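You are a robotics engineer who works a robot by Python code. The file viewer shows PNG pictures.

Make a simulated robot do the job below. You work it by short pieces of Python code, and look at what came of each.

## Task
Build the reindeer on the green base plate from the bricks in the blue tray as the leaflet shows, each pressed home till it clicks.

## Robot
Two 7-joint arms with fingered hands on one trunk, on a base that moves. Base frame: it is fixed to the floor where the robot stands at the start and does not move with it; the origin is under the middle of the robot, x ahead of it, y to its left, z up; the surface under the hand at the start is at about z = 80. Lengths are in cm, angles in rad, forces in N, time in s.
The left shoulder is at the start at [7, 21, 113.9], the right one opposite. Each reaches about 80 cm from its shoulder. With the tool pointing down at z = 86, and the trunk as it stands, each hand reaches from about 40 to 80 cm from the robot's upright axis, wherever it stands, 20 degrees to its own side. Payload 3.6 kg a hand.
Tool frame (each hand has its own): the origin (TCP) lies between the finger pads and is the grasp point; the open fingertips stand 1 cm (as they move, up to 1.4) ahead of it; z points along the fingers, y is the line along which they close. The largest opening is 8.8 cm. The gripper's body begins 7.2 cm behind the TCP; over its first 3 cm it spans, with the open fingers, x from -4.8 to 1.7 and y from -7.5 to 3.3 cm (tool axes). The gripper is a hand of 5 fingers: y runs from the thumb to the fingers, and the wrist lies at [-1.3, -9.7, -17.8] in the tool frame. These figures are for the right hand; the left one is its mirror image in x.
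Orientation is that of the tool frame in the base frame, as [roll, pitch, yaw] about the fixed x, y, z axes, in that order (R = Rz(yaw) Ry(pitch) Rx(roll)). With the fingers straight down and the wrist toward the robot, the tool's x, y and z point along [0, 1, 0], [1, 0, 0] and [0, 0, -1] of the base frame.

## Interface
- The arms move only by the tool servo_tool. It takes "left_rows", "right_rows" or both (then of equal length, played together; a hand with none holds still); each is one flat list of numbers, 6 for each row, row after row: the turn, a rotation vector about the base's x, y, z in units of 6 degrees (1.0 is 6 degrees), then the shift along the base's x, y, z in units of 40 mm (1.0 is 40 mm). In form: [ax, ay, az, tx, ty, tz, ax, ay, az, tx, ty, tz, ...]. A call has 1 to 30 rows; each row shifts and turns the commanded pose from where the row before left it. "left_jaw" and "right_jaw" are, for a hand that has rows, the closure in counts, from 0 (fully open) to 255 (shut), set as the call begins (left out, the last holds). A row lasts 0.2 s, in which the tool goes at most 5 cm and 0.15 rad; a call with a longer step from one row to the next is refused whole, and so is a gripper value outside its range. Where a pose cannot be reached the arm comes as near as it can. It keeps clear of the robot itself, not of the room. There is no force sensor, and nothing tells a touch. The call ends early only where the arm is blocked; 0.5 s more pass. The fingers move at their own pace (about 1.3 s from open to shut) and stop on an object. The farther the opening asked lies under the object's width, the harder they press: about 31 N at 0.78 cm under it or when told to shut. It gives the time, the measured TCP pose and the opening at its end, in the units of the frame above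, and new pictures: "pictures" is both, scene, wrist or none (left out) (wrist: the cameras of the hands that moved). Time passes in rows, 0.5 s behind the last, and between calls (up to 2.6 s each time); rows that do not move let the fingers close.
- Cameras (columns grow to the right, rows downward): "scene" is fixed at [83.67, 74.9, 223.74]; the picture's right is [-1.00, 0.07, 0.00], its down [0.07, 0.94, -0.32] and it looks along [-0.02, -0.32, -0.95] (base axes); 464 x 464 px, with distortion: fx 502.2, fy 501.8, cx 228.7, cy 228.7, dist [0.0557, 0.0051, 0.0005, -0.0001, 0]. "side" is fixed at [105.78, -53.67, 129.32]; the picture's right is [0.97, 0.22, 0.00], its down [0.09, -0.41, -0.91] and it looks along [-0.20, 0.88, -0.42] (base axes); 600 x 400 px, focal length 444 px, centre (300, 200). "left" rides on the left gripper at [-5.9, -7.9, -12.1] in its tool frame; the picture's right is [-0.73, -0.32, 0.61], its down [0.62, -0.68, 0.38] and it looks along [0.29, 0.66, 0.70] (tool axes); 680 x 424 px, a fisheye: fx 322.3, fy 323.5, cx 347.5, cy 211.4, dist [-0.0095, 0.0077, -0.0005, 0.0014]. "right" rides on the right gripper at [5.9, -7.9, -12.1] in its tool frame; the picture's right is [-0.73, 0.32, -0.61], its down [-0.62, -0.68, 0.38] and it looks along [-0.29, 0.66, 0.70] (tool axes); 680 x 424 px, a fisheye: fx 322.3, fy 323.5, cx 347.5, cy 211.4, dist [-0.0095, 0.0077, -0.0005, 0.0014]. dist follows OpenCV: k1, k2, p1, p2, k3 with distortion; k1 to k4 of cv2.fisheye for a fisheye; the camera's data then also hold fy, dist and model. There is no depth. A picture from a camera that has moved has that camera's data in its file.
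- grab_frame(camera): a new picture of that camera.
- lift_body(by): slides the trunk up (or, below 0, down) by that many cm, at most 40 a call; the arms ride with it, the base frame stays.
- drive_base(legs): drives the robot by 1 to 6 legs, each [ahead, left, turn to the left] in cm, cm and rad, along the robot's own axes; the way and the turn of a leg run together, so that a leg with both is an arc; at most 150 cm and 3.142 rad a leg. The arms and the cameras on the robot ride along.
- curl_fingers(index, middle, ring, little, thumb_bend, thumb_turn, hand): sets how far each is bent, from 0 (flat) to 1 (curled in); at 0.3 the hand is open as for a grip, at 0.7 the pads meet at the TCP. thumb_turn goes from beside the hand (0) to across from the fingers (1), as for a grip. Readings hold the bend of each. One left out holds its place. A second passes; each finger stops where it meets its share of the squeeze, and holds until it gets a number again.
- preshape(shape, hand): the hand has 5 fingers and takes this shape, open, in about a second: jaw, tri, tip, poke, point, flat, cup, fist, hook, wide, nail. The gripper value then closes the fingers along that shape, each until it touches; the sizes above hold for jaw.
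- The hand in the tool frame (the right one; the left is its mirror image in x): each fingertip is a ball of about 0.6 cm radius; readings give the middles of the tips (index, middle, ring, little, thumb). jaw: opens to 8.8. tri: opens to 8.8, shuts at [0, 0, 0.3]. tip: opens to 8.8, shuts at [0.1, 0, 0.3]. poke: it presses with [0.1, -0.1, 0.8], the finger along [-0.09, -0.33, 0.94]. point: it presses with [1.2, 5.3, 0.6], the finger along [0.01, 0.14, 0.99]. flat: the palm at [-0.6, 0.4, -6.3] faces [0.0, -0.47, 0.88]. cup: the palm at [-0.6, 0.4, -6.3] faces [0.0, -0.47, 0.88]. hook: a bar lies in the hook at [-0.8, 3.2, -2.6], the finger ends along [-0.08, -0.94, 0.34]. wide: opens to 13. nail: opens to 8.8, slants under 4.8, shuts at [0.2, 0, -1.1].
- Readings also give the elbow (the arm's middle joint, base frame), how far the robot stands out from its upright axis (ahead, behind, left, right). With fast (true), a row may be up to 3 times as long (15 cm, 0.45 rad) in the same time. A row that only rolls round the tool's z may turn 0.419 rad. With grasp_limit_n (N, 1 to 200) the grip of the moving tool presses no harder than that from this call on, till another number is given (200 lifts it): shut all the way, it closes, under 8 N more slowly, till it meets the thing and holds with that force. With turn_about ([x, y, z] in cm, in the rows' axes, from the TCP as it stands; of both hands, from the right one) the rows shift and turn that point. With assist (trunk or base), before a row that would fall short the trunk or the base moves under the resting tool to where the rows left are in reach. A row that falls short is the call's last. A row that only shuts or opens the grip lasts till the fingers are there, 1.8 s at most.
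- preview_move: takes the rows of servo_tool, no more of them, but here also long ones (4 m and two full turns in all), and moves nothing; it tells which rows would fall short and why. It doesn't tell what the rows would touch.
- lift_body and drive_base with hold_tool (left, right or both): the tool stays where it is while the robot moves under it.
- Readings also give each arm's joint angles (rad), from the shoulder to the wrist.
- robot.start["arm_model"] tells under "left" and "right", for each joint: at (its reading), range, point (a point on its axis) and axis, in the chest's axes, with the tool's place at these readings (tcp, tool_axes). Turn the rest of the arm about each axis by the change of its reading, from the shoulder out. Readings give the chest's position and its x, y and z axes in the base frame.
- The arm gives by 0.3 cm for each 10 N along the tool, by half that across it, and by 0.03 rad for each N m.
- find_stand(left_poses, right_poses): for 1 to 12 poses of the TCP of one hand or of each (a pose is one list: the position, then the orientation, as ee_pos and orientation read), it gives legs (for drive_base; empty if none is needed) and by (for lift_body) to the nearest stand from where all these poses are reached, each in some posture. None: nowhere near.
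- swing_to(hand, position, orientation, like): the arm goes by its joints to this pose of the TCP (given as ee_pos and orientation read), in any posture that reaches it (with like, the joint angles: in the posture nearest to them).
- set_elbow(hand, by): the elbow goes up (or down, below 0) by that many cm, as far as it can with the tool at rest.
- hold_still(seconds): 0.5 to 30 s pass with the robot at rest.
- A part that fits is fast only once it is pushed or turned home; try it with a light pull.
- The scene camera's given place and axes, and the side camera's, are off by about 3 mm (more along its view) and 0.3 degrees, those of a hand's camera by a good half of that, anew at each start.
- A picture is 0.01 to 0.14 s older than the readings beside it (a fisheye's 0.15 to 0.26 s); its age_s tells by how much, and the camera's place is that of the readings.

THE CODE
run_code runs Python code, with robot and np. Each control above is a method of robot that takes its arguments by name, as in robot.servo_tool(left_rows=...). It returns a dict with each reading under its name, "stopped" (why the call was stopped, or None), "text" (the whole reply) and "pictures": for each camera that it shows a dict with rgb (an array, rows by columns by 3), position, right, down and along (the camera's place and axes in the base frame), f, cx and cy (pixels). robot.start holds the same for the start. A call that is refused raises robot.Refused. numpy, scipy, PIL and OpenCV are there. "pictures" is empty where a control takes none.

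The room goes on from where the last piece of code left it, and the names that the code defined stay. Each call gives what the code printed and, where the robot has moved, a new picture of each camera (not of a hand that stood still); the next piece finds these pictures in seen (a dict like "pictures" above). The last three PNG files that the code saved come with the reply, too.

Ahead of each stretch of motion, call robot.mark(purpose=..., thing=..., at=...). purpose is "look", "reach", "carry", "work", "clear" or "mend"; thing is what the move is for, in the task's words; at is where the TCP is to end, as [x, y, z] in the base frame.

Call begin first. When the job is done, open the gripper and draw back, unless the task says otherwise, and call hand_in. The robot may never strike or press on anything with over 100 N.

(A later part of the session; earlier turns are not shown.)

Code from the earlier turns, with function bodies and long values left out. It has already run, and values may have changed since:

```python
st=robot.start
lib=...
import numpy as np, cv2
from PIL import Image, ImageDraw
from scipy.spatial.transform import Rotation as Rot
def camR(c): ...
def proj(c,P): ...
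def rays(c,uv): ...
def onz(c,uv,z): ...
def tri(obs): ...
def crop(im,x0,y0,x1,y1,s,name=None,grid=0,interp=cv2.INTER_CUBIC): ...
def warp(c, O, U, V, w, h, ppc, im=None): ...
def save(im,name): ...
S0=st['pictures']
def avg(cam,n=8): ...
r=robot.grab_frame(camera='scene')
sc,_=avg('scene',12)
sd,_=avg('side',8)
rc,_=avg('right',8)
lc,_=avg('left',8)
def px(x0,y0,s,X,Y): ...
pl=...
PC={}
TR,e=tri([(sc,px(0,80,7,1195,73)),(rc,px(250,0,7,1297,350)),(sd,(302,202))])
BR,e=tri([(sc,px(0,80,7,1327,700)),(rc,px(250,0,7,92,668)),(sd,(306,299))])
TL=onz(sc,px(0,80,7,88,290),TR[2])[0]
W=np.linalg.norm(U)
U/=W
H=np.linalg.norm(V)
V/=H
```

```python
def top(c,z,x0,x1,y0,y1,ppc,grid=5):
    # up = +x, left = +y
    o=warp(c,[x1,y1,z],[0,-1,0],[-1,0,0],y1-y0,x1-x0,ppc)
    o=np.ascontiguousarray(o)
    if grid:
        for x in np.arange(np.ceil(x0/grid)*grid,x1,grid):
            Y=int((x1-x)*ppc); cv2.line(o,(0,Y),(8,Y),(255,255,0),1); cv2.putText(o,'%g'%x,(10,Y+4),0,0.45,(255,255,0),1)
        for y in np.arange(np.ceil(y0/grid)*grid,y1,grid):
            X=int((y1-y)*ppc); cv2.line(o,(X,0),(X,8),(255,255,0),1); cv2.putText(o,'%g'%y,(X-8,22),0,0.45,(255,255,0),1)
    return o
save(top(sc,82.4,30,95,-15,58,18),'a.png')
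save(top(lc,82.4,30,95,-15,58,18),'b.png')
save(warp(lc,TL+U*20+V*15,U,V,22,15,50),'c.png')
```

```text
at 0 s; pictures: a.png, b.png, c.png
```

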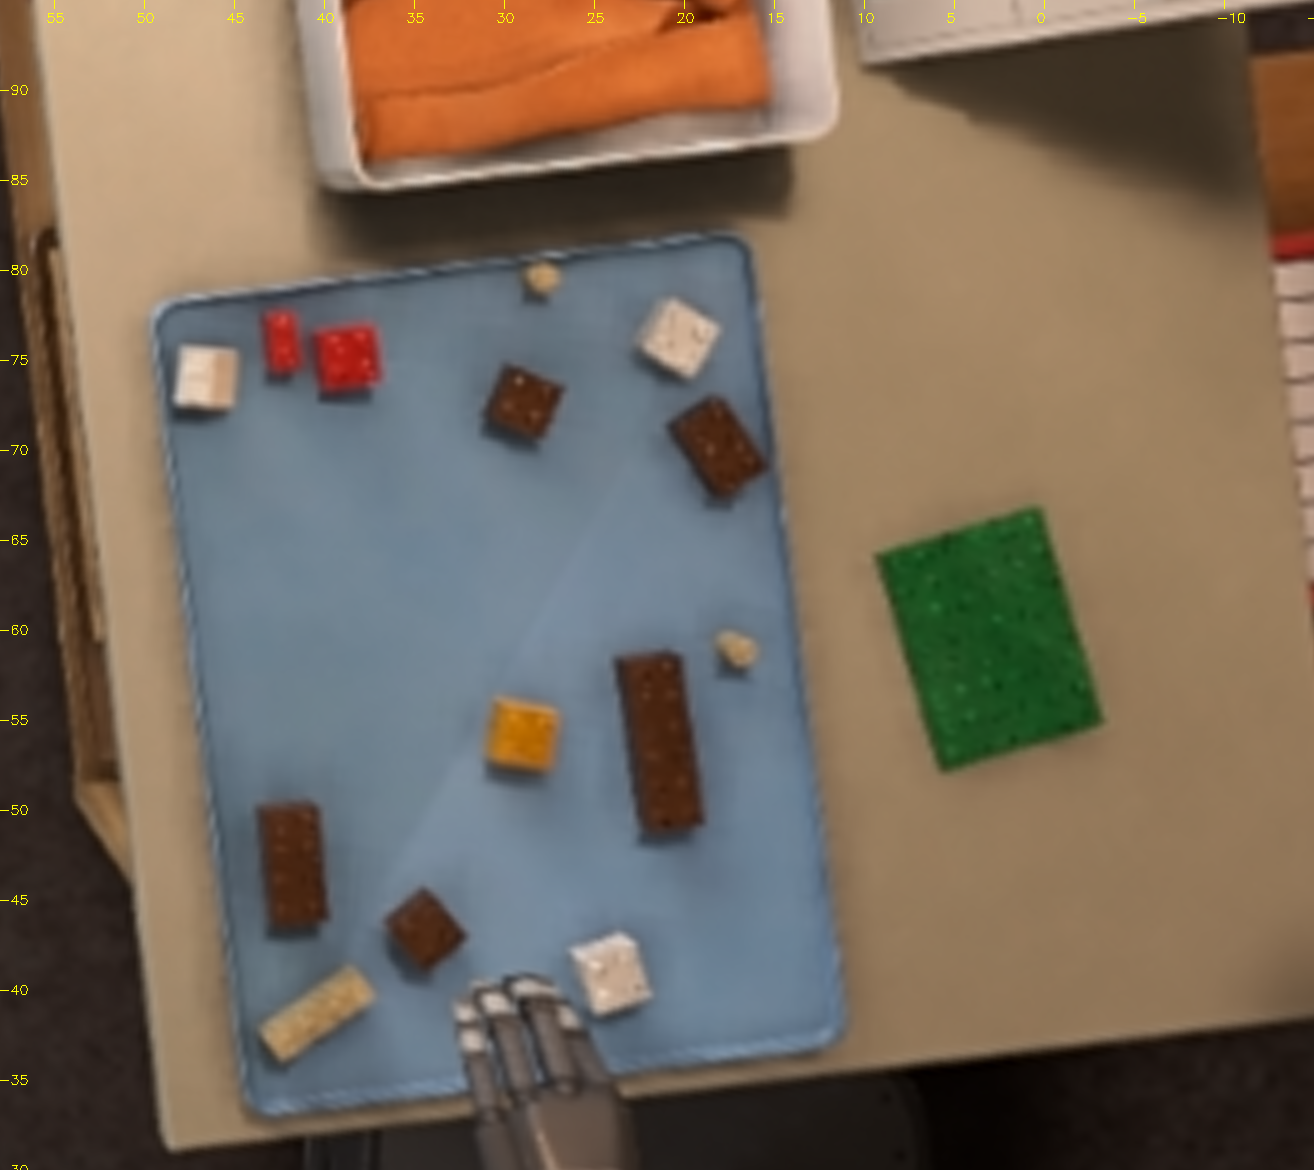

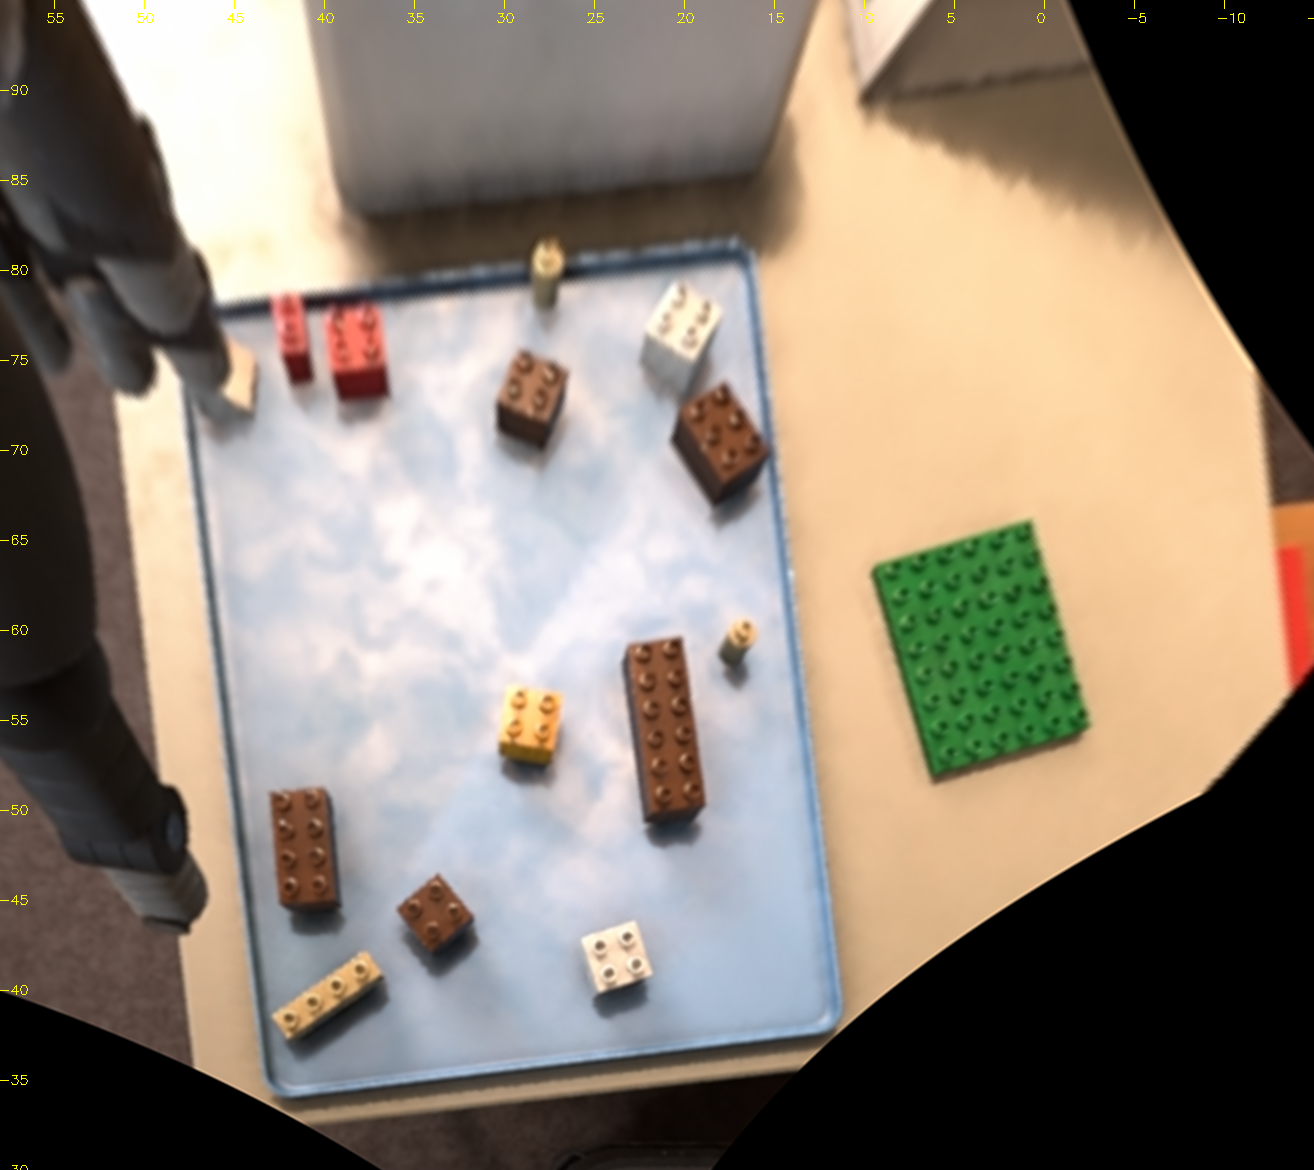

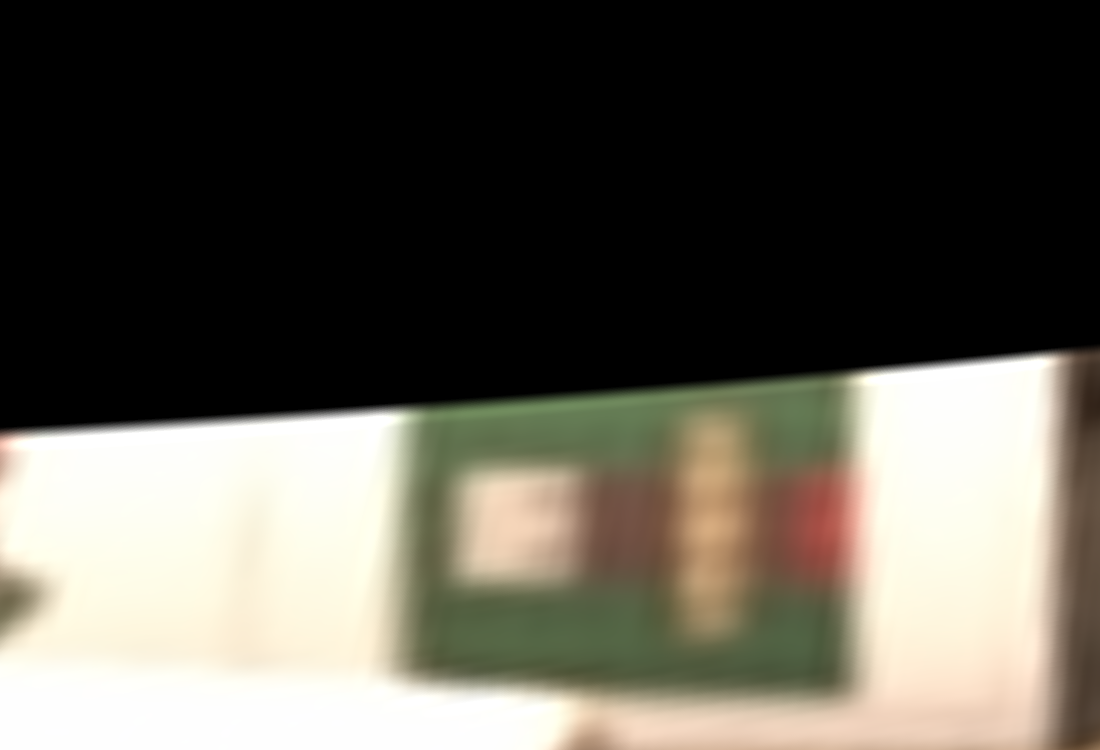

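```python
lib2 = r'''
from scipy.optimize import least_squares
AM=robot.start['arm_model']
def fk(hand,q,chest=(0.19,0.15,114.34),head=0.0,full=False):
    m=AM[hand]; R=np.eye(3); t=np.zeros(3); pts=[]
    for i in range(7):
        p=np.array(m['point'][i]); a=np.array(m['axis'][i]); a=a/np.linalg.norm(a)
        pts.append(R@p+t)
        Ri=Rot.from_rotvec(a*(q[i]-m['at'][i])).as_matrix()
        t=R@(p-Ri@p)+t; R=R@Ri
    C=Rot.from_euler('z',head).as_matrix(); c=np.asarray(chest,float)
    P=C@(R@np.array(m['tcp'])+t)+c; RR=C@R@np.array(m['tool_axes']).T
    if full: return P,RR,np.array(pts)@C.T+c
    return P,RR
def Rdown(phi):
    a=np.radians(phi); y=np.array([np.cos(a),np.sin(a),0]); z=np.array([0,0,-1.]); return np.stack([np.cross(y,z),y,z],1)
def ik(hand,P,R,q0,chest=(0.19,0.15,114.34),head=0.0,w=0.02):
    rg=np.array(AM[hand]['range']); q0=np.clip(q0,rg[:,0]+0.031,rg[:,1]-0.031)
    def f(q):
        p,r=fk(hand,q,chest,head)
        return np.r_[p-P,30*Rot.from_matrix(r@R.T).as_rotvec(),w*(q-q0)]
    s=least_squares(f,q0,bounds=(rg[:,0]+0.03,rg[:,1]-0.03),max_nfev=60)
    return s.x,float(np.linalg.norm(s.fun[:6]))
def eul(R): return Rot.from_matrix(R).as_euler('xyz').tolist()
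def Rof(o): return Rot.from_euler('xyz',o).as_matrix()
'''
open('lib2.py','w').write(lib2); exec(lib2)
qL=np.array(st['left_joint angles']); qR=np.array(st['right_joint angles'])
print(fk('left',qL)); 
import time
G={'wA':([41.6,23.8,81.6],[18,-72]),'wB':([76.3,20.3,81.6],[-30,60,-120]),'bA':([44,34,81.6],[-45,45]),'bB':([72.6,28.6,81.6],[-22,-112,68]),
'b6':([54.5,21.2,81.6],[-82]),'or':([54.5,28.7,81.6],[-5,-95]),'sl':([74,46.3,81.6],[0]),'b3':([70.5,18,81.6],[-58,32]),'red':([76,42,81.6],[5,-85]),
'tan':([39.2,40,81.6],[-56,34]),'r1':([59,17,81.6],[0,-73]),'r2':([79.5,27.7,81.6],[0,-73,-45]),
'p1':([63,3,82],[17,-73]),'p2':([56.5,1,82],[17,-73]),'p3':([63,3,95],[17,-73]),'p4':([56.5,1,95],[17,-73])}
t0=time.time()
for ch in [(0.19,0.15,114.34),(7,8,114.34),(7,8,120),(8,4,110)]:
    print('chest',ch)
    for k,(p,phs) in G.items():
        s=''
        for ph in phs:
            q,e=ik('left',np.array(p),Rdown(ph),qL,ch)
            s+=' | %d: e%.1f q4 %.2f q6 %.2f q7 %.2f'%(ph,e,q[3],q[5],q[6])
        print(k,s)
print(time.time()-t0)
```

```text
(array([ 43.26525365,  36.49514681, 108.07767366]), array([[-5.22716594e-04,  1.00000161e+00,  3.49475069e-03],
       [ 9.99998256e-01,  5.20373754e-04,  2.56700759e-03],
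       [ 2.56790725e-03,  3.49490333e-03, -9.99999649e-01]]))
chest (0.19, 0.15, 114.34)
wA  | 18: e0.0 q4 2.33 q6 -1.38 q7 1.70 | -72: e0.0 q4 1.96 q6 -1.11 q7 -0.76
wB  | -30: e3.0 q4 0.19 q6 -0.80 q7 -0.71 | 60: e4.8 q4 0.19 q6 -1.16 q7 1.45 | -120: e14.1 q4 0.23 q6 -1.38 q7 -2.19
bA  | -45: e0.0 q4 1.87 q6 -1.00 q7 -0.55 | 45: e0.0 q4 2.15 q6 -1.38 q7 1.98
bB  | -22: e0.2 q4 0.19 q6 -0.86 q7 -0.71 | -112: e11.4 q4 0.28 q6 -1.38 q7 -2.17 | 68: e2.2 q4 0.19 q6 -1.21 q7 1.48
b6  | -82: e0.0 q4 1.33 q6 -1.38 q7 -1.10
or  | -5: e0.0 q4 1.79 q6 -1.22 q7 0.39 | -95: e0.0 q4 1.06 q6 -1.38 q7 -1.56
sl  | 0: e4.2 q4 0.19 q6 -0.75 q7 -0.50
b3  | -58: e1.3 q4 0.19 q6 -1.05 q7 -1.24 | 32: e0.0 q4 0.83 q6 -1.27 q7 1.05
red  | 5: e4.1 q4 0.19 q6 -0.71 q7 -0.26 | -85: e14.4 q4 0.19 q6 -1.34 q7 -1.89
tan  | -56: e0.0 q4 1.79 q6 -1.22 q7 -0.99 | 34: e0.0 q4 2.24 q6 -1.33 q7 1.20
r1  | 0: e0.0 q4 1.65 q6 -1.35 q7 0.62 | -73: e0.0 q4 1.19 q6 -1.26 q7 -0.95
r2  | 0: e4.5 q4 0.19 q6 -0.68 q7 -0.04 | -73: e11.9 q4 0.19 q6 -1.15 q7 -1.56 | -45: e8.3 q4 0.19 q6 -0.88 q7 -1.13
p1  | 17: e0.0 q4 1.22 q6 -1.38 q7 1.34 | -73: e0.0 q4 0.85 q6 -1.08 q7 -0.87
p2  | 17: e15.8 q4 2.05 q6 -0.88 q7 2.01 | -73: e0.0 q4 1.30 q6 -1.05 q7 -0.55
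p3  | 17: e11.8 q4 1.85 q6 -1.01 q7 1.69 | -73: e0.0 q4 1.01 q6 -1.34 q7 -0.68
p4  | 17: e10.7 q4 2.00 q6 -1.12 q7 1.81 | -73: e0.0 q4 1.42 q6 -1.33 q7 -0.40
chest (7, 8, 114.34)
wA  | 18: e1.0 q4 2.48 q6 -1.38 q7 2.55 | -72: e0.0 q4 2.28 q6 -1.10 q7 -0.43
wB  | -30: e0.0 q4 0.86 q6 -0.95 q7 -0.16 | 60: e0.5 q4 0.19 q6 -1.28 q7 1.62 | -120: e8.3 q4 0.28 q6 -1.38 q7 -2.09
bA  | -45: e0.0 q4 2.25 q6 -0.80 q7 -0.12 | 45: e1.8 q4 2.37 q6 -1.38 q7 2.50
bB  | -22: e0.0 q4 1.20 q6 -1.09 q7 -0.05 | -112: e5.0 q4 0.38 q6 -1.38 q7 -2.07 | 68: e0.0 q4 0.87 q6 -1.38 q7 1.99
b6  | -82: e0.0 q4 1.73 q6 -1.16 q7 -0.76
or  | -5: e0.0 q4 2.11 q6 -1.35 q7 0.68 | -95: e0.0 q4 1.58 q6 -1.38 q7 -1.19
sl  | 0: e0.0 q4 0.95 q6 -1.01 q7 -0.01
b3  | -58: e0.0 q4 1.04 q6 -0.92 q7 -0.59 | 32: e0.0 q4 1.23 q6 -1.38 q7 1.63
red  | 5: e0.0 q4 0.92 q6 -1.02 q7 0.19 | -85: e6.8 q4 0.19 q6 -1.35 q7 -1.87
tan  | -56: e0.0 q4 2.20 q6 -0.93 q7 -0.75 | 34: e1.6 q4 2.48 q6 -1.38 q7 1.85
r1  | 0: e0.0 q4 1.88 q6 -1.38 q7 1.23 | -73: e0.0 q4 1.59 q6 -1.09 q7 -0.57
r2  | 0: e0.0 q4 0.73 q6 -0.98 q7 0.29 | -73: e5.2 q4 0.19 q6 -1.10 q7 -1.55 | -45: e1.6 q4 0.19 q6 -0.97 q7 -1.03
p1  | 17: e19.8 q4 2.09 q6 -0.89 q7 2.02 | -73: e0.0 q4 1.22 q6 -1.04 q7 -0.47
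p2  | 17: e19.8 q4 2.21 q6 -0.96 q7 2.11 | -73: e0.0 q4 1.53 q6 -1.07 q7 -0.22
p3  | 17: e15.1 q4 2.04 q6 -1.10 q7 1.84 | -73: e0.0 q4 1.35 q6 -1.28 q7 -0.33
p4  | 17: e15.1 q4 2.18 q6 -1.18 q7 1.95 | -73: e0.0 q4 1.64 q6 -1.38 q7 -0.12
chest (7, 8, 120)
wA  | 18: e0.0 q4 2.36 q6 -1.38 q7 0.40 | -72: e0.0 q4 2.16 q6 -1.01 q7 -0.54
wB  | -30: e0.0 q4 0.65 q6 -0.81 q7 -0.29 | 60: e1.9 q4 0.19 q6 -1.19 q7 1.67 | -120: e9.4 q4 0.19 q6 -1.38 q7 -2.10
bA  | -45: e0.0 q4 2.13 q6 -0.75 q7 -0.21 | 45: e0.9 q4 2.26 q6 -1.38 q7 2.61
bB  | -22: e0.0 q4 1.07 q6 -0.96 q7 -0.13 | -112: e6.0 q4 0.23 q6 -1.38 q7 -2.14 | 68: e0.0 q4 0.67 q6 -1.38 q7 1.89
b6  | -82: e0.0 q4 1.62 q6 -1.17 q7 -0.88
or  | -5: e0.0 q4 2.00 q6 -1.12 q7 0.88 | -95: e0.0 q4 1.47 q6 -1.37 q7 -1.30
sl  | 0: e0.0 q4 0.77 q6 -0.86 q7 -0.10
b3  | -58: e0.0 q4 0.89 q6 -0.87 q7 -0.73 | 32: e0.0 q4 1.09 q6 -1.38 q7 1.41
red  | 5: e0.0 q4 0.74 q6 -0.85 q7 0.12 | -85: e8.0 q4 0.19 q6 -1.26 q7 -1.91
tan  | -56: e0.0 q4 2.08 q6 -0.90 q7 -0.84 | 34: e0.0 q4 2.40 q6 -1.38 q7 1.69
r1  | 0: e0.0 q4 1.77 q6 -1.38 q7 0.80 | -73: e0.0 q4 1.48 q6 -1.03 q7 -0.68
r2  | 0: e0.0 q4 0.44 q6 -0.77 q7 0.20 | -73: e6.5 q4 0.19 q6 -1.04 q7 -1.56 | -45: e3.0 q4 0.19 q6 -0.86 q7 -1.09
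p1  | 17: e0.0 q4 1.23 q6 -1.38 q7 0.86 | -73: e0.0 q4 1.09 q6 -0.82 q7 -0.55
p2  | 17: e1.7 q4 1.46 q6 -1.38 q7 0.84 | -73: e0.0 q4 1.42 q6 -0.92 q7 -0.28
p3  | 17: e16.8 q4 2.07 q6 -1.00 q7 1.92 | -73: e0.0 q4 1.32 q6 -1.37 q7 -0.46
p4  | 17: e16.8 q4 2.20 q6 -1.08 q7 2.02 | -73: e0.0 q4 1.62 q6 -1.27 q7 -0.17
chest (8, 4, 110)
wA  | 18: e4.2 q4 2.48 q6 -1.31 q7 2.33 | -72: e0.0 q4 2.35 q6 -1.13 q7 -0.49
wB  | -30: e0.0 q4 1.04 q6 -1.11 q7 -0.17 | 60: e0.0 q4 0.73 q6 -1.38 q7 1.80 | -120: e7.4 q4 0.45 q6 -1.38 q7 -2.08
bA  | -45: e0.0 q4 2.27 q6 -0.38 q7 -0.22 | 45: e2.7 q4 2.45 q6 -1.38 q7 2.18
bB  | -22: e0.0 q4 1.30 q6 -1.19 q7 -0.07 | -112: e4.7 q4 0.55 q6 -1.38 q7 -2.06 | 68: e0.0 q4 1.08 q6 -1.38 q7 2.01
b6  | -82: e0.0 q4 1.81 q6 -1.28 q7 -0.77
or  | -5: e0.0 q4 2.19 q6 -1.29 q7 0.78 | -95: e0.0 q4 1.64 q6 -1.33 q7 -1.22
sl  | 0: e0.0 q4 0.98 q6 -1.06 q7 -0.04
b3  | -58: e0.0 q4 1.19 q6 -1.18 q7 -0.59 | 32: e0.0 q4 1.42 q6 -1.38 q7 1.67
red  | 5: e0.0 q4 0.99 q6 -1.11 q7 0.13 | -85: e6.6 q4 0.25 q6 -1.38 q7 -1.90
tan  | -56: e0.0 q4 2.18 q6 -1.38 q7 -0.84 | 34: e3.0 q4 2.48 q6 -0.81 q7 2.89
r1  | 0: e0.0 q4 2.02 q6 -1.38 q7 1.24 | -73: e0.0 q4 1.70 q6 -1.25 q7 -0.58
r2  | 0: e0.0 q4 0.92 q6 -1.11 q7 0.27 | -73: e4.2 q4 0.19 q6 -1.22 q7 -1.54 | -45: e0.5 q4 0.19 q6 -1.09 q7 -1.06
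p1  | 17: e14.7 q4 2.08 q6 -0.97 q7 1.97 | -73: e0.0 q4 1.42 q6 -1.03 q7 -0.39
p2  | 17: e14.7 q4 2.22 q6 -1.06 q7 2.07 | -73: e0.0 q4 1.71 q6 -1.09 q7 -0.15
p3  | 17: e10.7 q4 2.01 q6 -1.21 q7 1.77 | -73: e6.0 q4 1.75 q6 -0.60 q7 -0.41
p4  | 17: e10.8 q4 2.17 q6 -1.31 q7 1.90 | -73: e4.4 q4 1.92 q6 -0.59 q7 -0.12
18.359632968902588
at 0 s; pictures: none, as the robot has not moved
```

```python
g=lambda im,gam=0.55:255*(np.clip(im,0,255)/255.)**gam
crop(g(sc['rgb']),200,60,464,380,4,'a.png',20)
crop(g(lc['rgb']),480,150,680,424,4,'b.png',20)
crop(g(sc['rgb']),0,270,420,400,3,'c.png',20)
for z in (0,15,25,30,35):
    print(z,onz(lc,[(620,365),(632,400),(640,335),(660,315)],z).round(1).tolist(), onz(sc,[(372,161),(400,255)],z).round(1).tolist())
fs=robot.find_stand(left_poses=[[79.5,27.7,81.6]+eul(Rdown(-45)),[74,46.3,81.6]+eul(Rdown(0)),[39.2,40,81.6]+eul(Rdown(-56)),[63,3,95]+eul(Rdown(-73)),[41.6,23.8,81.6]+eul(Rdown(-72))])
print(fs['text'])
```

```text
0 [[19.1, 17.8, 0.0], [6.1, 20.1, 0.0], [22.8, 6.6, 0.0], [23.2, -3.0, 0.0]] [[5.8, -31.5, -0.0], [0.7, 16.9, 0.0]]
15 [[21.2, 19.4, 15.0], [9.8, 21.4, 15.0], [24.4, 9.7, 15.0], [24.8, 1.2, 15.0]] [[11.0, -24.4, 15.0], [6.3, 20.7, 15.0]]
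25 [[22.6, 20.5, 25.0], [12.3, 22.3, 25.0], [25.5, 11.7, 25.0], [25.8, 4.0, 25.0]] [[14.5, -19.6, 25.0], [10.0, 23.3, 25.0]]
30 [[23.3, 21.0, 30.0], [13.5, 22.8, 30.0], [26.0, 12.7, 30.0], [26.4, 5.4, 30.0]] [[16.2, -17.3, 30.0], [11.9, 24.6, 30.0]]
35 [[24.0, 21.6, 35.0], [14.8, 23.2, 35.0], [26.6, 13.7, 35.0], [26.9, 6.8, 35.0]] [[18.0, -14.9, 35.0], [13.7, 25.9, 35.0]]
legs: [[7.5, 7.5, 0.0], [0.0, 0.0, -0.524]]
by: 0.0
at 0 s; pictures: scene, side, a.png, b.png, c.png
```

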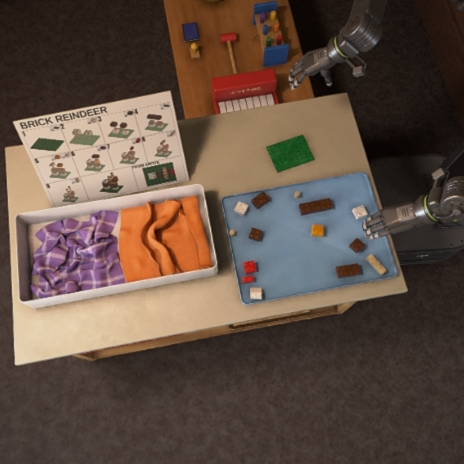

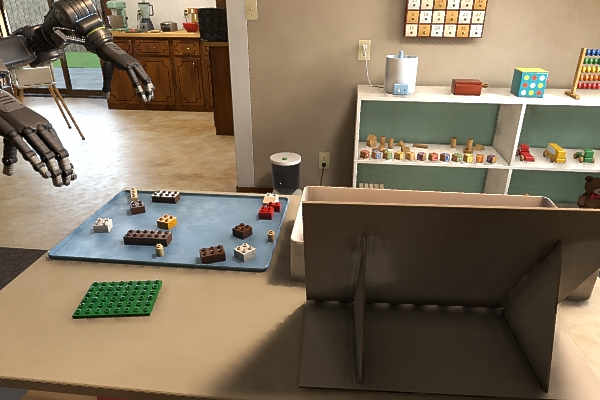

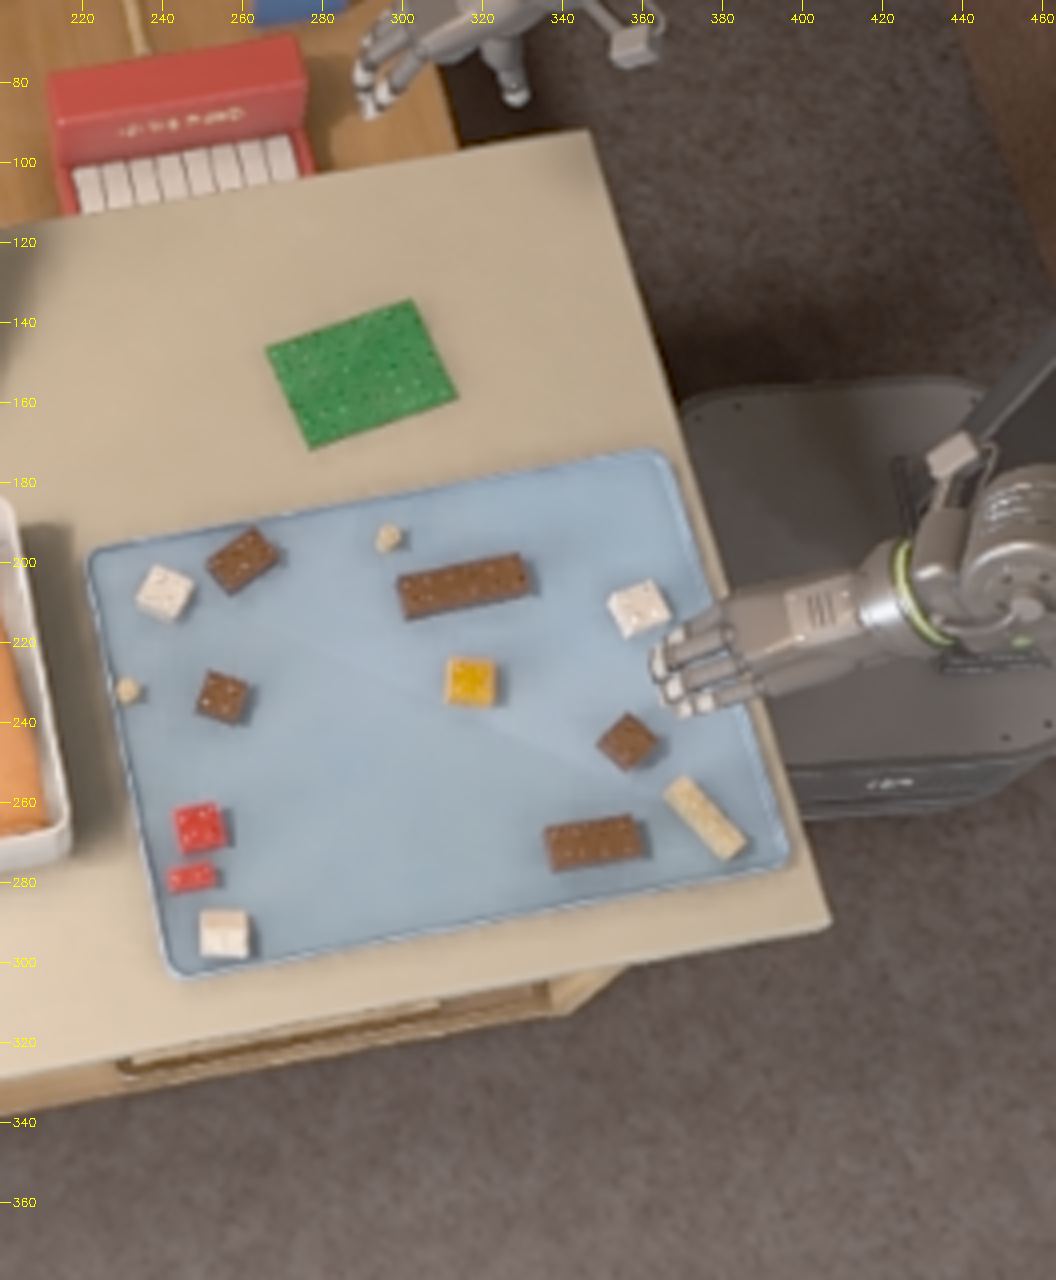

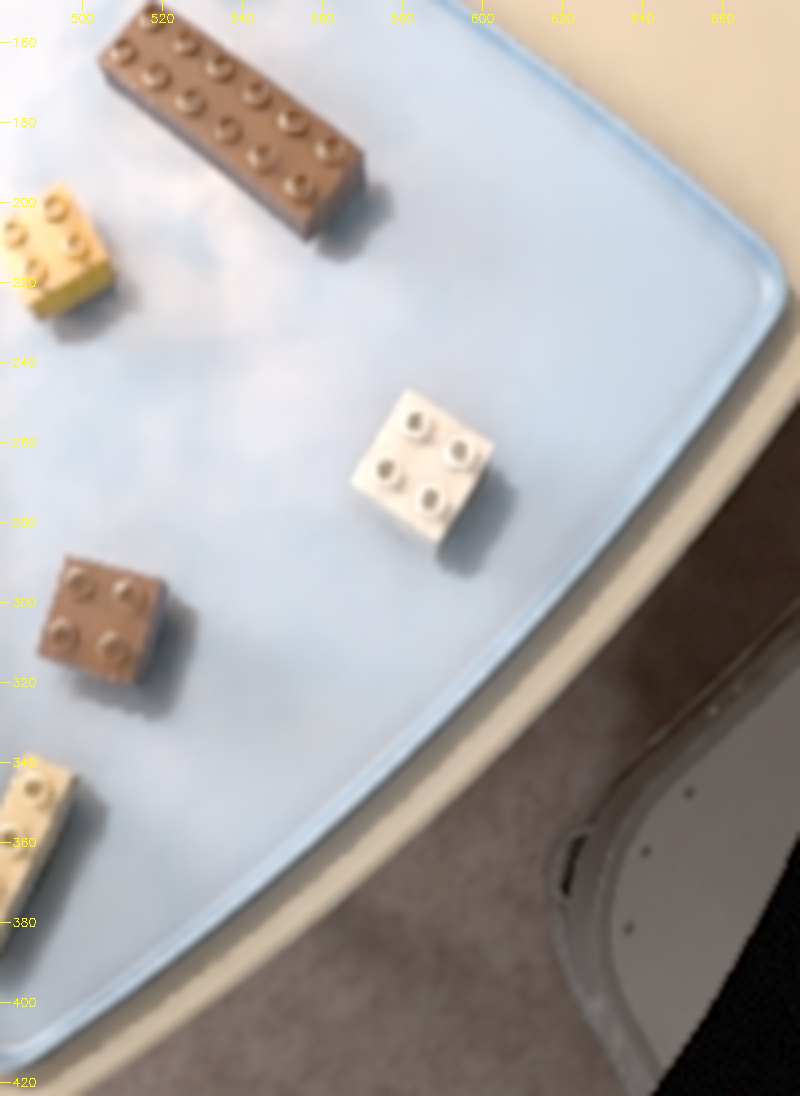

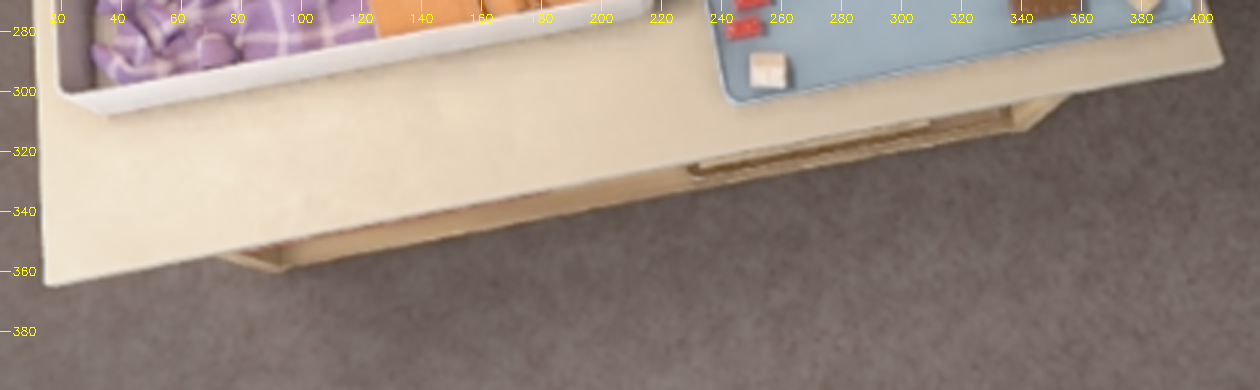

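```python
print('panel foot',onz(sc,[(341,313),(93,359)],0).round(1).tolist(),'corners',onz(sc,[(407,290),(346.5,92.5)],80).round(1).tolist())
lib3 = r'''
from scipy.ndimage import map_coordinates, gaussian_filter1d
DIM=dict(p=1.6,h=1.92,sr=0.48,si=0.30,sh=0.36,gap=0.02,ph=0.64,lip=0.35)
def mk(kind,nx,ny,pos,yaw,R=None,name=''):
    return dict(kind=kind,nx=nx,ny=ny,t=np.array(pos,float),R=Rot.from_euler('z',yaw,degrees=True).as_matrix() if R is None else R,name=name)
def yawof(o): return float(np.degrees(np.arctan2(o['R'][1,0],o['R'][0,0])))
def hgt(o): return DIM['ph'] if o['kind']=='plate' else DIM['h']
def studs(o):
    p=DIM['p']; S=[((i-(o['nx']-1)/2)*p,(j-(o['ny']-1)/2)*p) for i in range(o['nx']) for j in range(o['ny'])]
    if o['kind']=='slope': S=[s for s in S if s[0]>0]
    return np.array(S)
def poly(o):
    # vertices, faces (outward, ccw) ; the slope falls toward local -x
    a=o['nx']*DIM['p']/2-DIM['gap']; b=o['ny']*DIM['p']/2-DIM['gap']; h=hgt(o)
    if o['kind']=='round':
        n=24; an=np.arange(n)*2*np.pi/n; r=DIM.get('rr',0.78)
        V=np.r_[np.c_[r*np.cos(an),r*np.sin(an),np.zeros(n)],np.c_[r*np.cos(an),r*np.sin(an),np.full(n,h)]]
        F=[list(range(n))[::-1],list(range(n,2*n))]+[[i,(i+1)%n,n+(i+1)%n,n+i] for i in range(n)]
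        return V,F
    pr=[(-a,0),(a,0),(a,h),(-a,h)] if o['kind']!='slope' else [(-a,0),(a,0),(a,h),(0,h),(-a,DIM['lip'])]
    n=len(pr); V=np.array([(x,-b,z) for x,z in pr]+[(x,b,z) for x,z in pr])
    F=[list(range(n)),list(range(n,2*n))[::-1]]+[[(i+1)%n,i,n+i,n+(i+1)%n] for i in range(n)]
    return V,F
def planes(o):
    V,F=poly(o); N=np.array([np.cross(V[f[1]]-V[f[0]],V[f[2]]-V[f[1]]) for f in F]); N/=np.linalg.norm(N,axis=1,keepdims=True)
    return V,F,N,np.array([N[i]@V[f[0]] for i,f in enumerate(F)])
def edgepts(o,cpos,step=0.2,st=True,inner=True):
    # local points, tangents, kinds (0 body,1 stud outer,2 stud inner,3 body bottom)
    V,F,N,D=planes(o); cl=o['R'].T@(cpos-o['t']); vis=N@cl-D>0; E={}
    for i,f in enumerate(F):
        for a,b in zip(f,f[1:]+f[:1]): E.setdefault((min(a,b),max(a,b)),[]).append(i)
    P=[];T=[];K=[]
    for (a,b),fs in E.items():
        if not vis[fs].any(): continue
        if N[fs[0]]@N[fs[1]]>0.9 and vis[fs].all(): continue
        L=np.linalg.norm(V[b]-V[a]); d=(V[b]-V[a])/L
        ss=[L/2] if L<0.45 else np.linspace(0.17,L-0.17,max(2,int(L/step)))
        for s in ss: P.append(V[a]+d*s);T.append(d);K.append(3 if V[a][2]+V[b][2]<1e-6 else 0)
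    h=hgt(o)
    if st and cl[2]>h+DIM['sh']:
        for s in studs(o):
            az=np.arctan2(cl[1]-s[1],cl[0]-s[0])
            for r,k,n in ((DIM['sr'],1,12),(DIM['si'],2,8)):
                if k==2 and not inner: continue
                for a in az+np.arange(n)*2*np.pi/n:
                    P.append((s[0]+r*np.cos(a),s[1]+r*np.sin(a),h+DIM['sh']));T.append((-np.sin(a),np.cos(a),0));K.append(k)
            for a in az+np.radians([-70,-35,0,35,70]):
                r=DIM['sr'];P.append((s[0]+r*np.cos(a),s[1]+r*np.sin(a),h));T.append((-np.sin(a),np.cos(a),0));K.append(4)
    return np.array(P),np.array(T),np.array(K)
def hidden(Pw,cpos,objs,balls=(),m=0.03,self_o=None):
    hid=np.zeros(len(Pw),bool)
    for o in objs:
        V,F,N,D=planes(o); p=(Pw-o['t'])@o['R']; c=o['R'].T@(cpos-o['t']); d=c-p
        mm=m if o is self_o else -0.04
        num=(D-mm)[None]-p@N.T; den=d@N.T
        with np.errstate(divide='ignore',invalid='ignore'): t=num/den
        t0=np.where(den<0,t,-np.inf).max(1); t1=np.where(den>0,t,np.inf).min(1)
        L=np.linalg.norm(d,axis=1)
        hid|=(np.maximum(t0,(0.0 if o is self_o else 0.12)/L)<np.minimum(t1,1))
        h=hgt(o)
        for zz in (h+DIM['sh']*0.5,h+DIM['sh']*0.97):
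            with np.errstate(divide='ignore',invalid='ignore'): t=(zz-p[:,2])/d[:,2]
            q=p[:,:2]+d[:,:2]*t[:,None]; S=studs(o)
            dd=np.linalg.norm(q[:,None]-S[None],axis=2).min(1)
            hid|=(t>0.002)&(t<1)&(dd<DIM['sr']+0.02)
    for b,r in balls:
        d=cpos-Pw; L=np.linalg.norm(d,axis=1); d=d/L[:,None]; s=np.clip(((b-Pw)*d).sum(1),0,L)
        hid|=np.linalg.norm(Pw+d*s[:,None]-b,axis=1)<r
    return hid
def W(o,P): return P@o['R'].T+o['t']
def valid(c,uv,m=3):
    H,Wd=c['rgb'].shape[:2]; ok=(uv[:,0]>m)&(uv[:,0]<Wd-m)&(uv[:,1]>m)&(uv[:,1]<H-m)
    if c.get('model')=='fisheye': ok&=np.hypot(uv[:,0]-c['cx'],uv[:,1]-c['cy'])<338
    if 'mask' in c:
        ij=np.clip(np.round(uv).astype(int),0,[Wd-1,H-1]); ok&=~c['mask'][ij[:,1],ij[:,0]]
    return ok
def search(c,o,rng,others=(),balls=(),kinds=(0,1,2,3,4),step=0.2,thr=2.0):
    cp=np.asarray(c['position']); P,T,K=edgepts(o,cp,step,st=(1 in kinds or 2 in kinds))
    k=np.isin(K,kinds); P,T,K=P[k],T[k],K[k]
    Pw=W(o,P); uv=proj(c,Pw); ok=valid(c,uv)&~hidden(Pw,cp,[o]+[x for x in others if x is not o],balls,self_o=o)
    P,T,K,uv=P[ok],T[ok],K[ok],uv[ok]
    if len(P)==0: return P,np.zeros((0,2)),np.zeros((0,2)),np.zeros(0),K
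    t=proj(c,W(o,P+T*0.02))-uv; t/=np.linalg.norm(t,axis=1,keepdims=True)+1e-9; n=np.c_[-t[:,1],t[:,0]]
    ds=0.25; s=np.arange(-rng-2,rng+2+1e-6,ds)
    if '_f' not in c: c['_f']=np.ascontiguousarray(255*(np.clip(c['rgb'].astype(np.float32),0,255)/255)**0.8)
    pr=0
    for a in (-1,0,1):
        q=uv[:,None]+n[:,None]*s[None,:,None]+t[:,None]*a*np.where(np.isin(K,(0,3)),1.0,0.4)[:,None,None]
        pr=pr+cv2.remap(c['_f'],q[...,0].astype(np.float32),q[...,1].astype(np.float32),cv2.INTER_CUBIC)/3
    g=np.linalg.norm(gaussian_filter1d(pr,2.0,axis=1,order=1),axis=2)/ds
    pk=np.zeros_like(g,bool); pk[:,1:-1]=(g[:,1:-1]>=g[:,:-2])&(g[:,1:-1]>g[:,2:]); pk&=(np.abs(s)<=rng)[None]&(g>thr)
    sc_=np.where(pk,np.sqrt(g)*np.exp(-0.5*(s/(rng*0.7))**2)[None],-1); i=sc_.argmax(1); r=np.arange(len(i)); ok=sc_[r,i]>0
    i=np.clip(i,1,len(s)-2); a,b,d=g[r,i-1],g[r,i],g[r,i+1]; off=s[i]+ds*np.clip(0.5*(a-d)/(a-2*b+d-1e-9),-1,1)
    w=np.clip(b/12,0,1)*np.where(np.isin(K,(0,3)),1.0,0.6)
    return P[ok],(uv+n*off[:,None])[ok],n[ok],w[ok],K[ok]
def moved(o,x,piv=None):
    p=dict(o); dR=Rot.from_rotvec(x[3:6]).as_matrix(); c=o['t'] if piv is None else piv
    p['R']=dR@o['R']; p['t']=c+dR@(o['t']-c)+x[:3]; return p
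def cmoved(c,x):
    p=dict(c); dR=Rot.from_rotvec(x[3:6]).as_matrix(); p['position']=np.asarray(c['position'])+x[:3]
    for k in ('right','down','along'): p[k]=dR@np.asarray(c[k])
    return p
def fit(o,cams,sig=(1,1,1e-3,1e-4,1e-4,0.3),rngs=(4,3,2,1.5),others=(),balls=(),kinds=(0,1,2,3,4),verbose=False):
    x=np.zeros(6); sig=np.array(sig,float)
    for rng in rngs:
        cur=moved(o,x); M=[(c,search(c,cur,rng,[a for a in others if a is not o],balls,c.get('kinds',kinds))) for c in cams]
        def f(z):
            p=moved(o,z*sig); r=[]
            for c,(P,uv,n,w,K) in M:
                if len(P):
                    e=((proj(c,W(p,P))-uv)*n).sum(1); s=rng*0.3
                    r.append(np.sign(e)*s*np.sqrt(np.log1p((e/s)**2))*np.sqrt(w))
            return np.concatenate(r+[z*1.0])
        s=least_squares(f,x/sig,method='lm'); x=s.x*sig
    p=moved(o,x); info=[]
    for c,(P,uv,n,w,K) in M:
        e=((proj(c,W(p,P))-uv)*n).sum(1) if len(P) else np.zeros(1); info.append((len(P),round(float(np.median(np.abs(e))),2)))
    p['info']=info; p['sd']=np.sqrt(np.diag(np.linalg.inv(s.jac.T@s.jac)))*sig
    return p
def overlay(c,objs,box=None,s=6,name=None,balls=(),others=(),gam=0.8,pad=14,pts=(),st=True):
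    cp=np.asarray(c['position'])
    if box is None:
        uv=np.concatenate([proj(c,W(o,poly(o)[0])) for o in objs]); H,Wd=c['rgb'].shape[:2]
        box=(max(0,int(uv[:,0].min()-pad)),max(0,int(uv[:,1].min()-pad)),min(Wd,int(uv[:,0].max()+pad)),min(H,int(uv[:,1].max()+pad)))
    if s<0: s=-s/max(box[2]-box[0],box[3]-box[1])
    im=crop(255*(np.clip(c['rgb'],0,255)/255.)**gam,*box,s)
    al=list(objs)+[x for x in others if not any(x is y for y in objs)]
    for o in objs:
        P,T,K=edgepts(o,cp,0.15,st=st); Pw=W(o,P); ok=~hidden(Pw,cp,al,balls,self_o=o)
        for u in (proj(c,Pw[ok])-box[:2]+0.5)*s-0.5: cv2.circle(im,(int(u[0]*16),int(u[1]*16)),16,(0,255,255),-1,cv2.LINE_AA,4)
    for p in pts:
        u=(proj(c,p)[0]-box[:2]+0.5)*s; cv2.drawMarker(im,(int(u[0]),int(u[1])),(255,0,255),cv2.MARKER_CROSS,10,1)
    if name: save(im,name)
    return im
def tile(ims,cols,name=None):
    h=max(i.shape[0] for i in ims); w=max(i.shape[1] for i in ims); rows=-(-len(ims)//cols); o=np.zeros((h*rows,w*cols,3),np.uint8)
    for k,i in enumerate(ims): o[k//cols*h:k//cols*h+i.shape[0],k%cols*w:k%cols*w+i.shape[1]]=i
    if name: save(o,name)
    return o
def show(o):
    e=np.degrees(Rot.from_matrix(o['R']).as_euler('xyz'))
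    return '%s t=%s rpy=%s %s'%(o['name'],o['t'].round(3).tolist(),e.round(2).tolist(),o.get('info',''))
def bundle(objs,cams,csig,rngs=(3,2,1.5),osig=(1,1,0.3,0.2),zgroups=None,balls=(),fixed=()):
    # objs: x,y,z,yaw free ; cams: 6 dof with priors csig=[(cm,rad),..]; zgroups: list of ids sharing dz
    no,nc=len(objs),len(cams); zg=list(range(no)) if zgroups is None else zgroups
    sg=np.r_[np.tile(osig,no),np.concatenate([[a]*3+[b]*3 for a,b in csig])]; x=np.zeros(len(sg))
    def build(x):
        O=[moved(o,np.array([x[4*i],x[4*i+1],x[4*zg[i]+2],0,0,x[4*i+3]])) for i,o in enumerate(objs)]
        return O,[cmoved(c,x[4*no+6*j:4*no+6*j+6]) for j,c in enumerate(cams)]
    for rng in rngs:
        O,C=build(x); M=[[search(c,o,rng,[a for a in O if a is not o and np.linalg.norm(a['t']-o['t'])<12]+list(fixed),balls,c.get('kinds',(0,1,2,3,4))) for o in O] for c in C]
        for j in range(nc): 
            if '_f' in C[j]: cams[j]['_f']=C[j]['_f']
        def f(z):
            O,C=build(z*sg); r=[]
            for c,m in zip(C,M):
                Pw=np.concatenate([W(o,a[0]) for o,a in zip(O,m) if len(a[0])]); uv=np.concatenate([a[1] for a in m]); n=np.concatenate([a[2] for a in m]); w=np.concatenate([a[3] for a in m])
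                e=((proj(c,Pw)-uv)*n).sum(1); s=rng*0.3; r.append(np.sign(e)*s*np.sqrt(np.log1p((e/s)**2))*np.sqrt(w))
            return np.concatenate(r+[z*1.5])
        x=least_squares(f,x/sg,method='lm',max_nfev=12*len(x)).x*sg
    O,C=build(x); return O,C,x[4*no:].reshape(-1,6)
'''
open('lib3.py','w').write(lib3); exec(lib3)
ZT=80.25
B={'plate':mk('plate',8,6,[59.77,2.0,80.0],16.6),
'wA':mk('b',2,2,[41.7,23.8,ZT],18),'wB':mk('b',2,2,[76.4,20.2,ZT],-30),'bA':mk('b',2,2,[44.2,33.9,ZT],-43),'bB':mk('b',2,2,[72.8,28.5,ZT],-22),
'b6':mk('b',6,2,[54.5,21.1,ZT],8),'or':mk('b',2,2,[54.8,28.5,ZT],-5),'sl':mk('slope',2,2,[74.3,46.2,ZT],88),'b3':mk('b',3,2,[70.6,17.9,ZT],32),
'red':mk('b',2,1,[76.4,41.9,ZT],5),'red4':mk('b',2,2,[75.6,38.3,ZT],5),'b4':mk('b',4,2,[47.8,41.2,ZT],4),'tan':mk('b',4,1,[39.6,39.9,ZT],-56),
'r1':mk('round',1,1,[59.2,16.9,ZT],0),'r2':mk('round',1,1,[79.7,27.7,ZT],0)}
for k in B: B[k]['name']=k
sc['kinds']=(0,3); sd['kinds']=(0,3); lc['kinds']=(0,3,1); rc['kinds']=(0,3,1)
overlay(lc,list(B.values()),(320,30,680,424),3.3,'a.png',st=False)
overlay(sd,list(B.values()),(60,170,300,330),5.5,'b.png',st=False)
overlay(rc,list(B.values()),(0,0,240,340),3.6,'c.png',st=False)
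```

```text
panel foot [[31.4, 41.5, 0.0], [140.6, 53.6, 0.0]] corners [[30.3, 48.1, 80.0], [38.1, -18.9, 80.0]]
at 0 s; pictures: a.png, b.png, c.png
```

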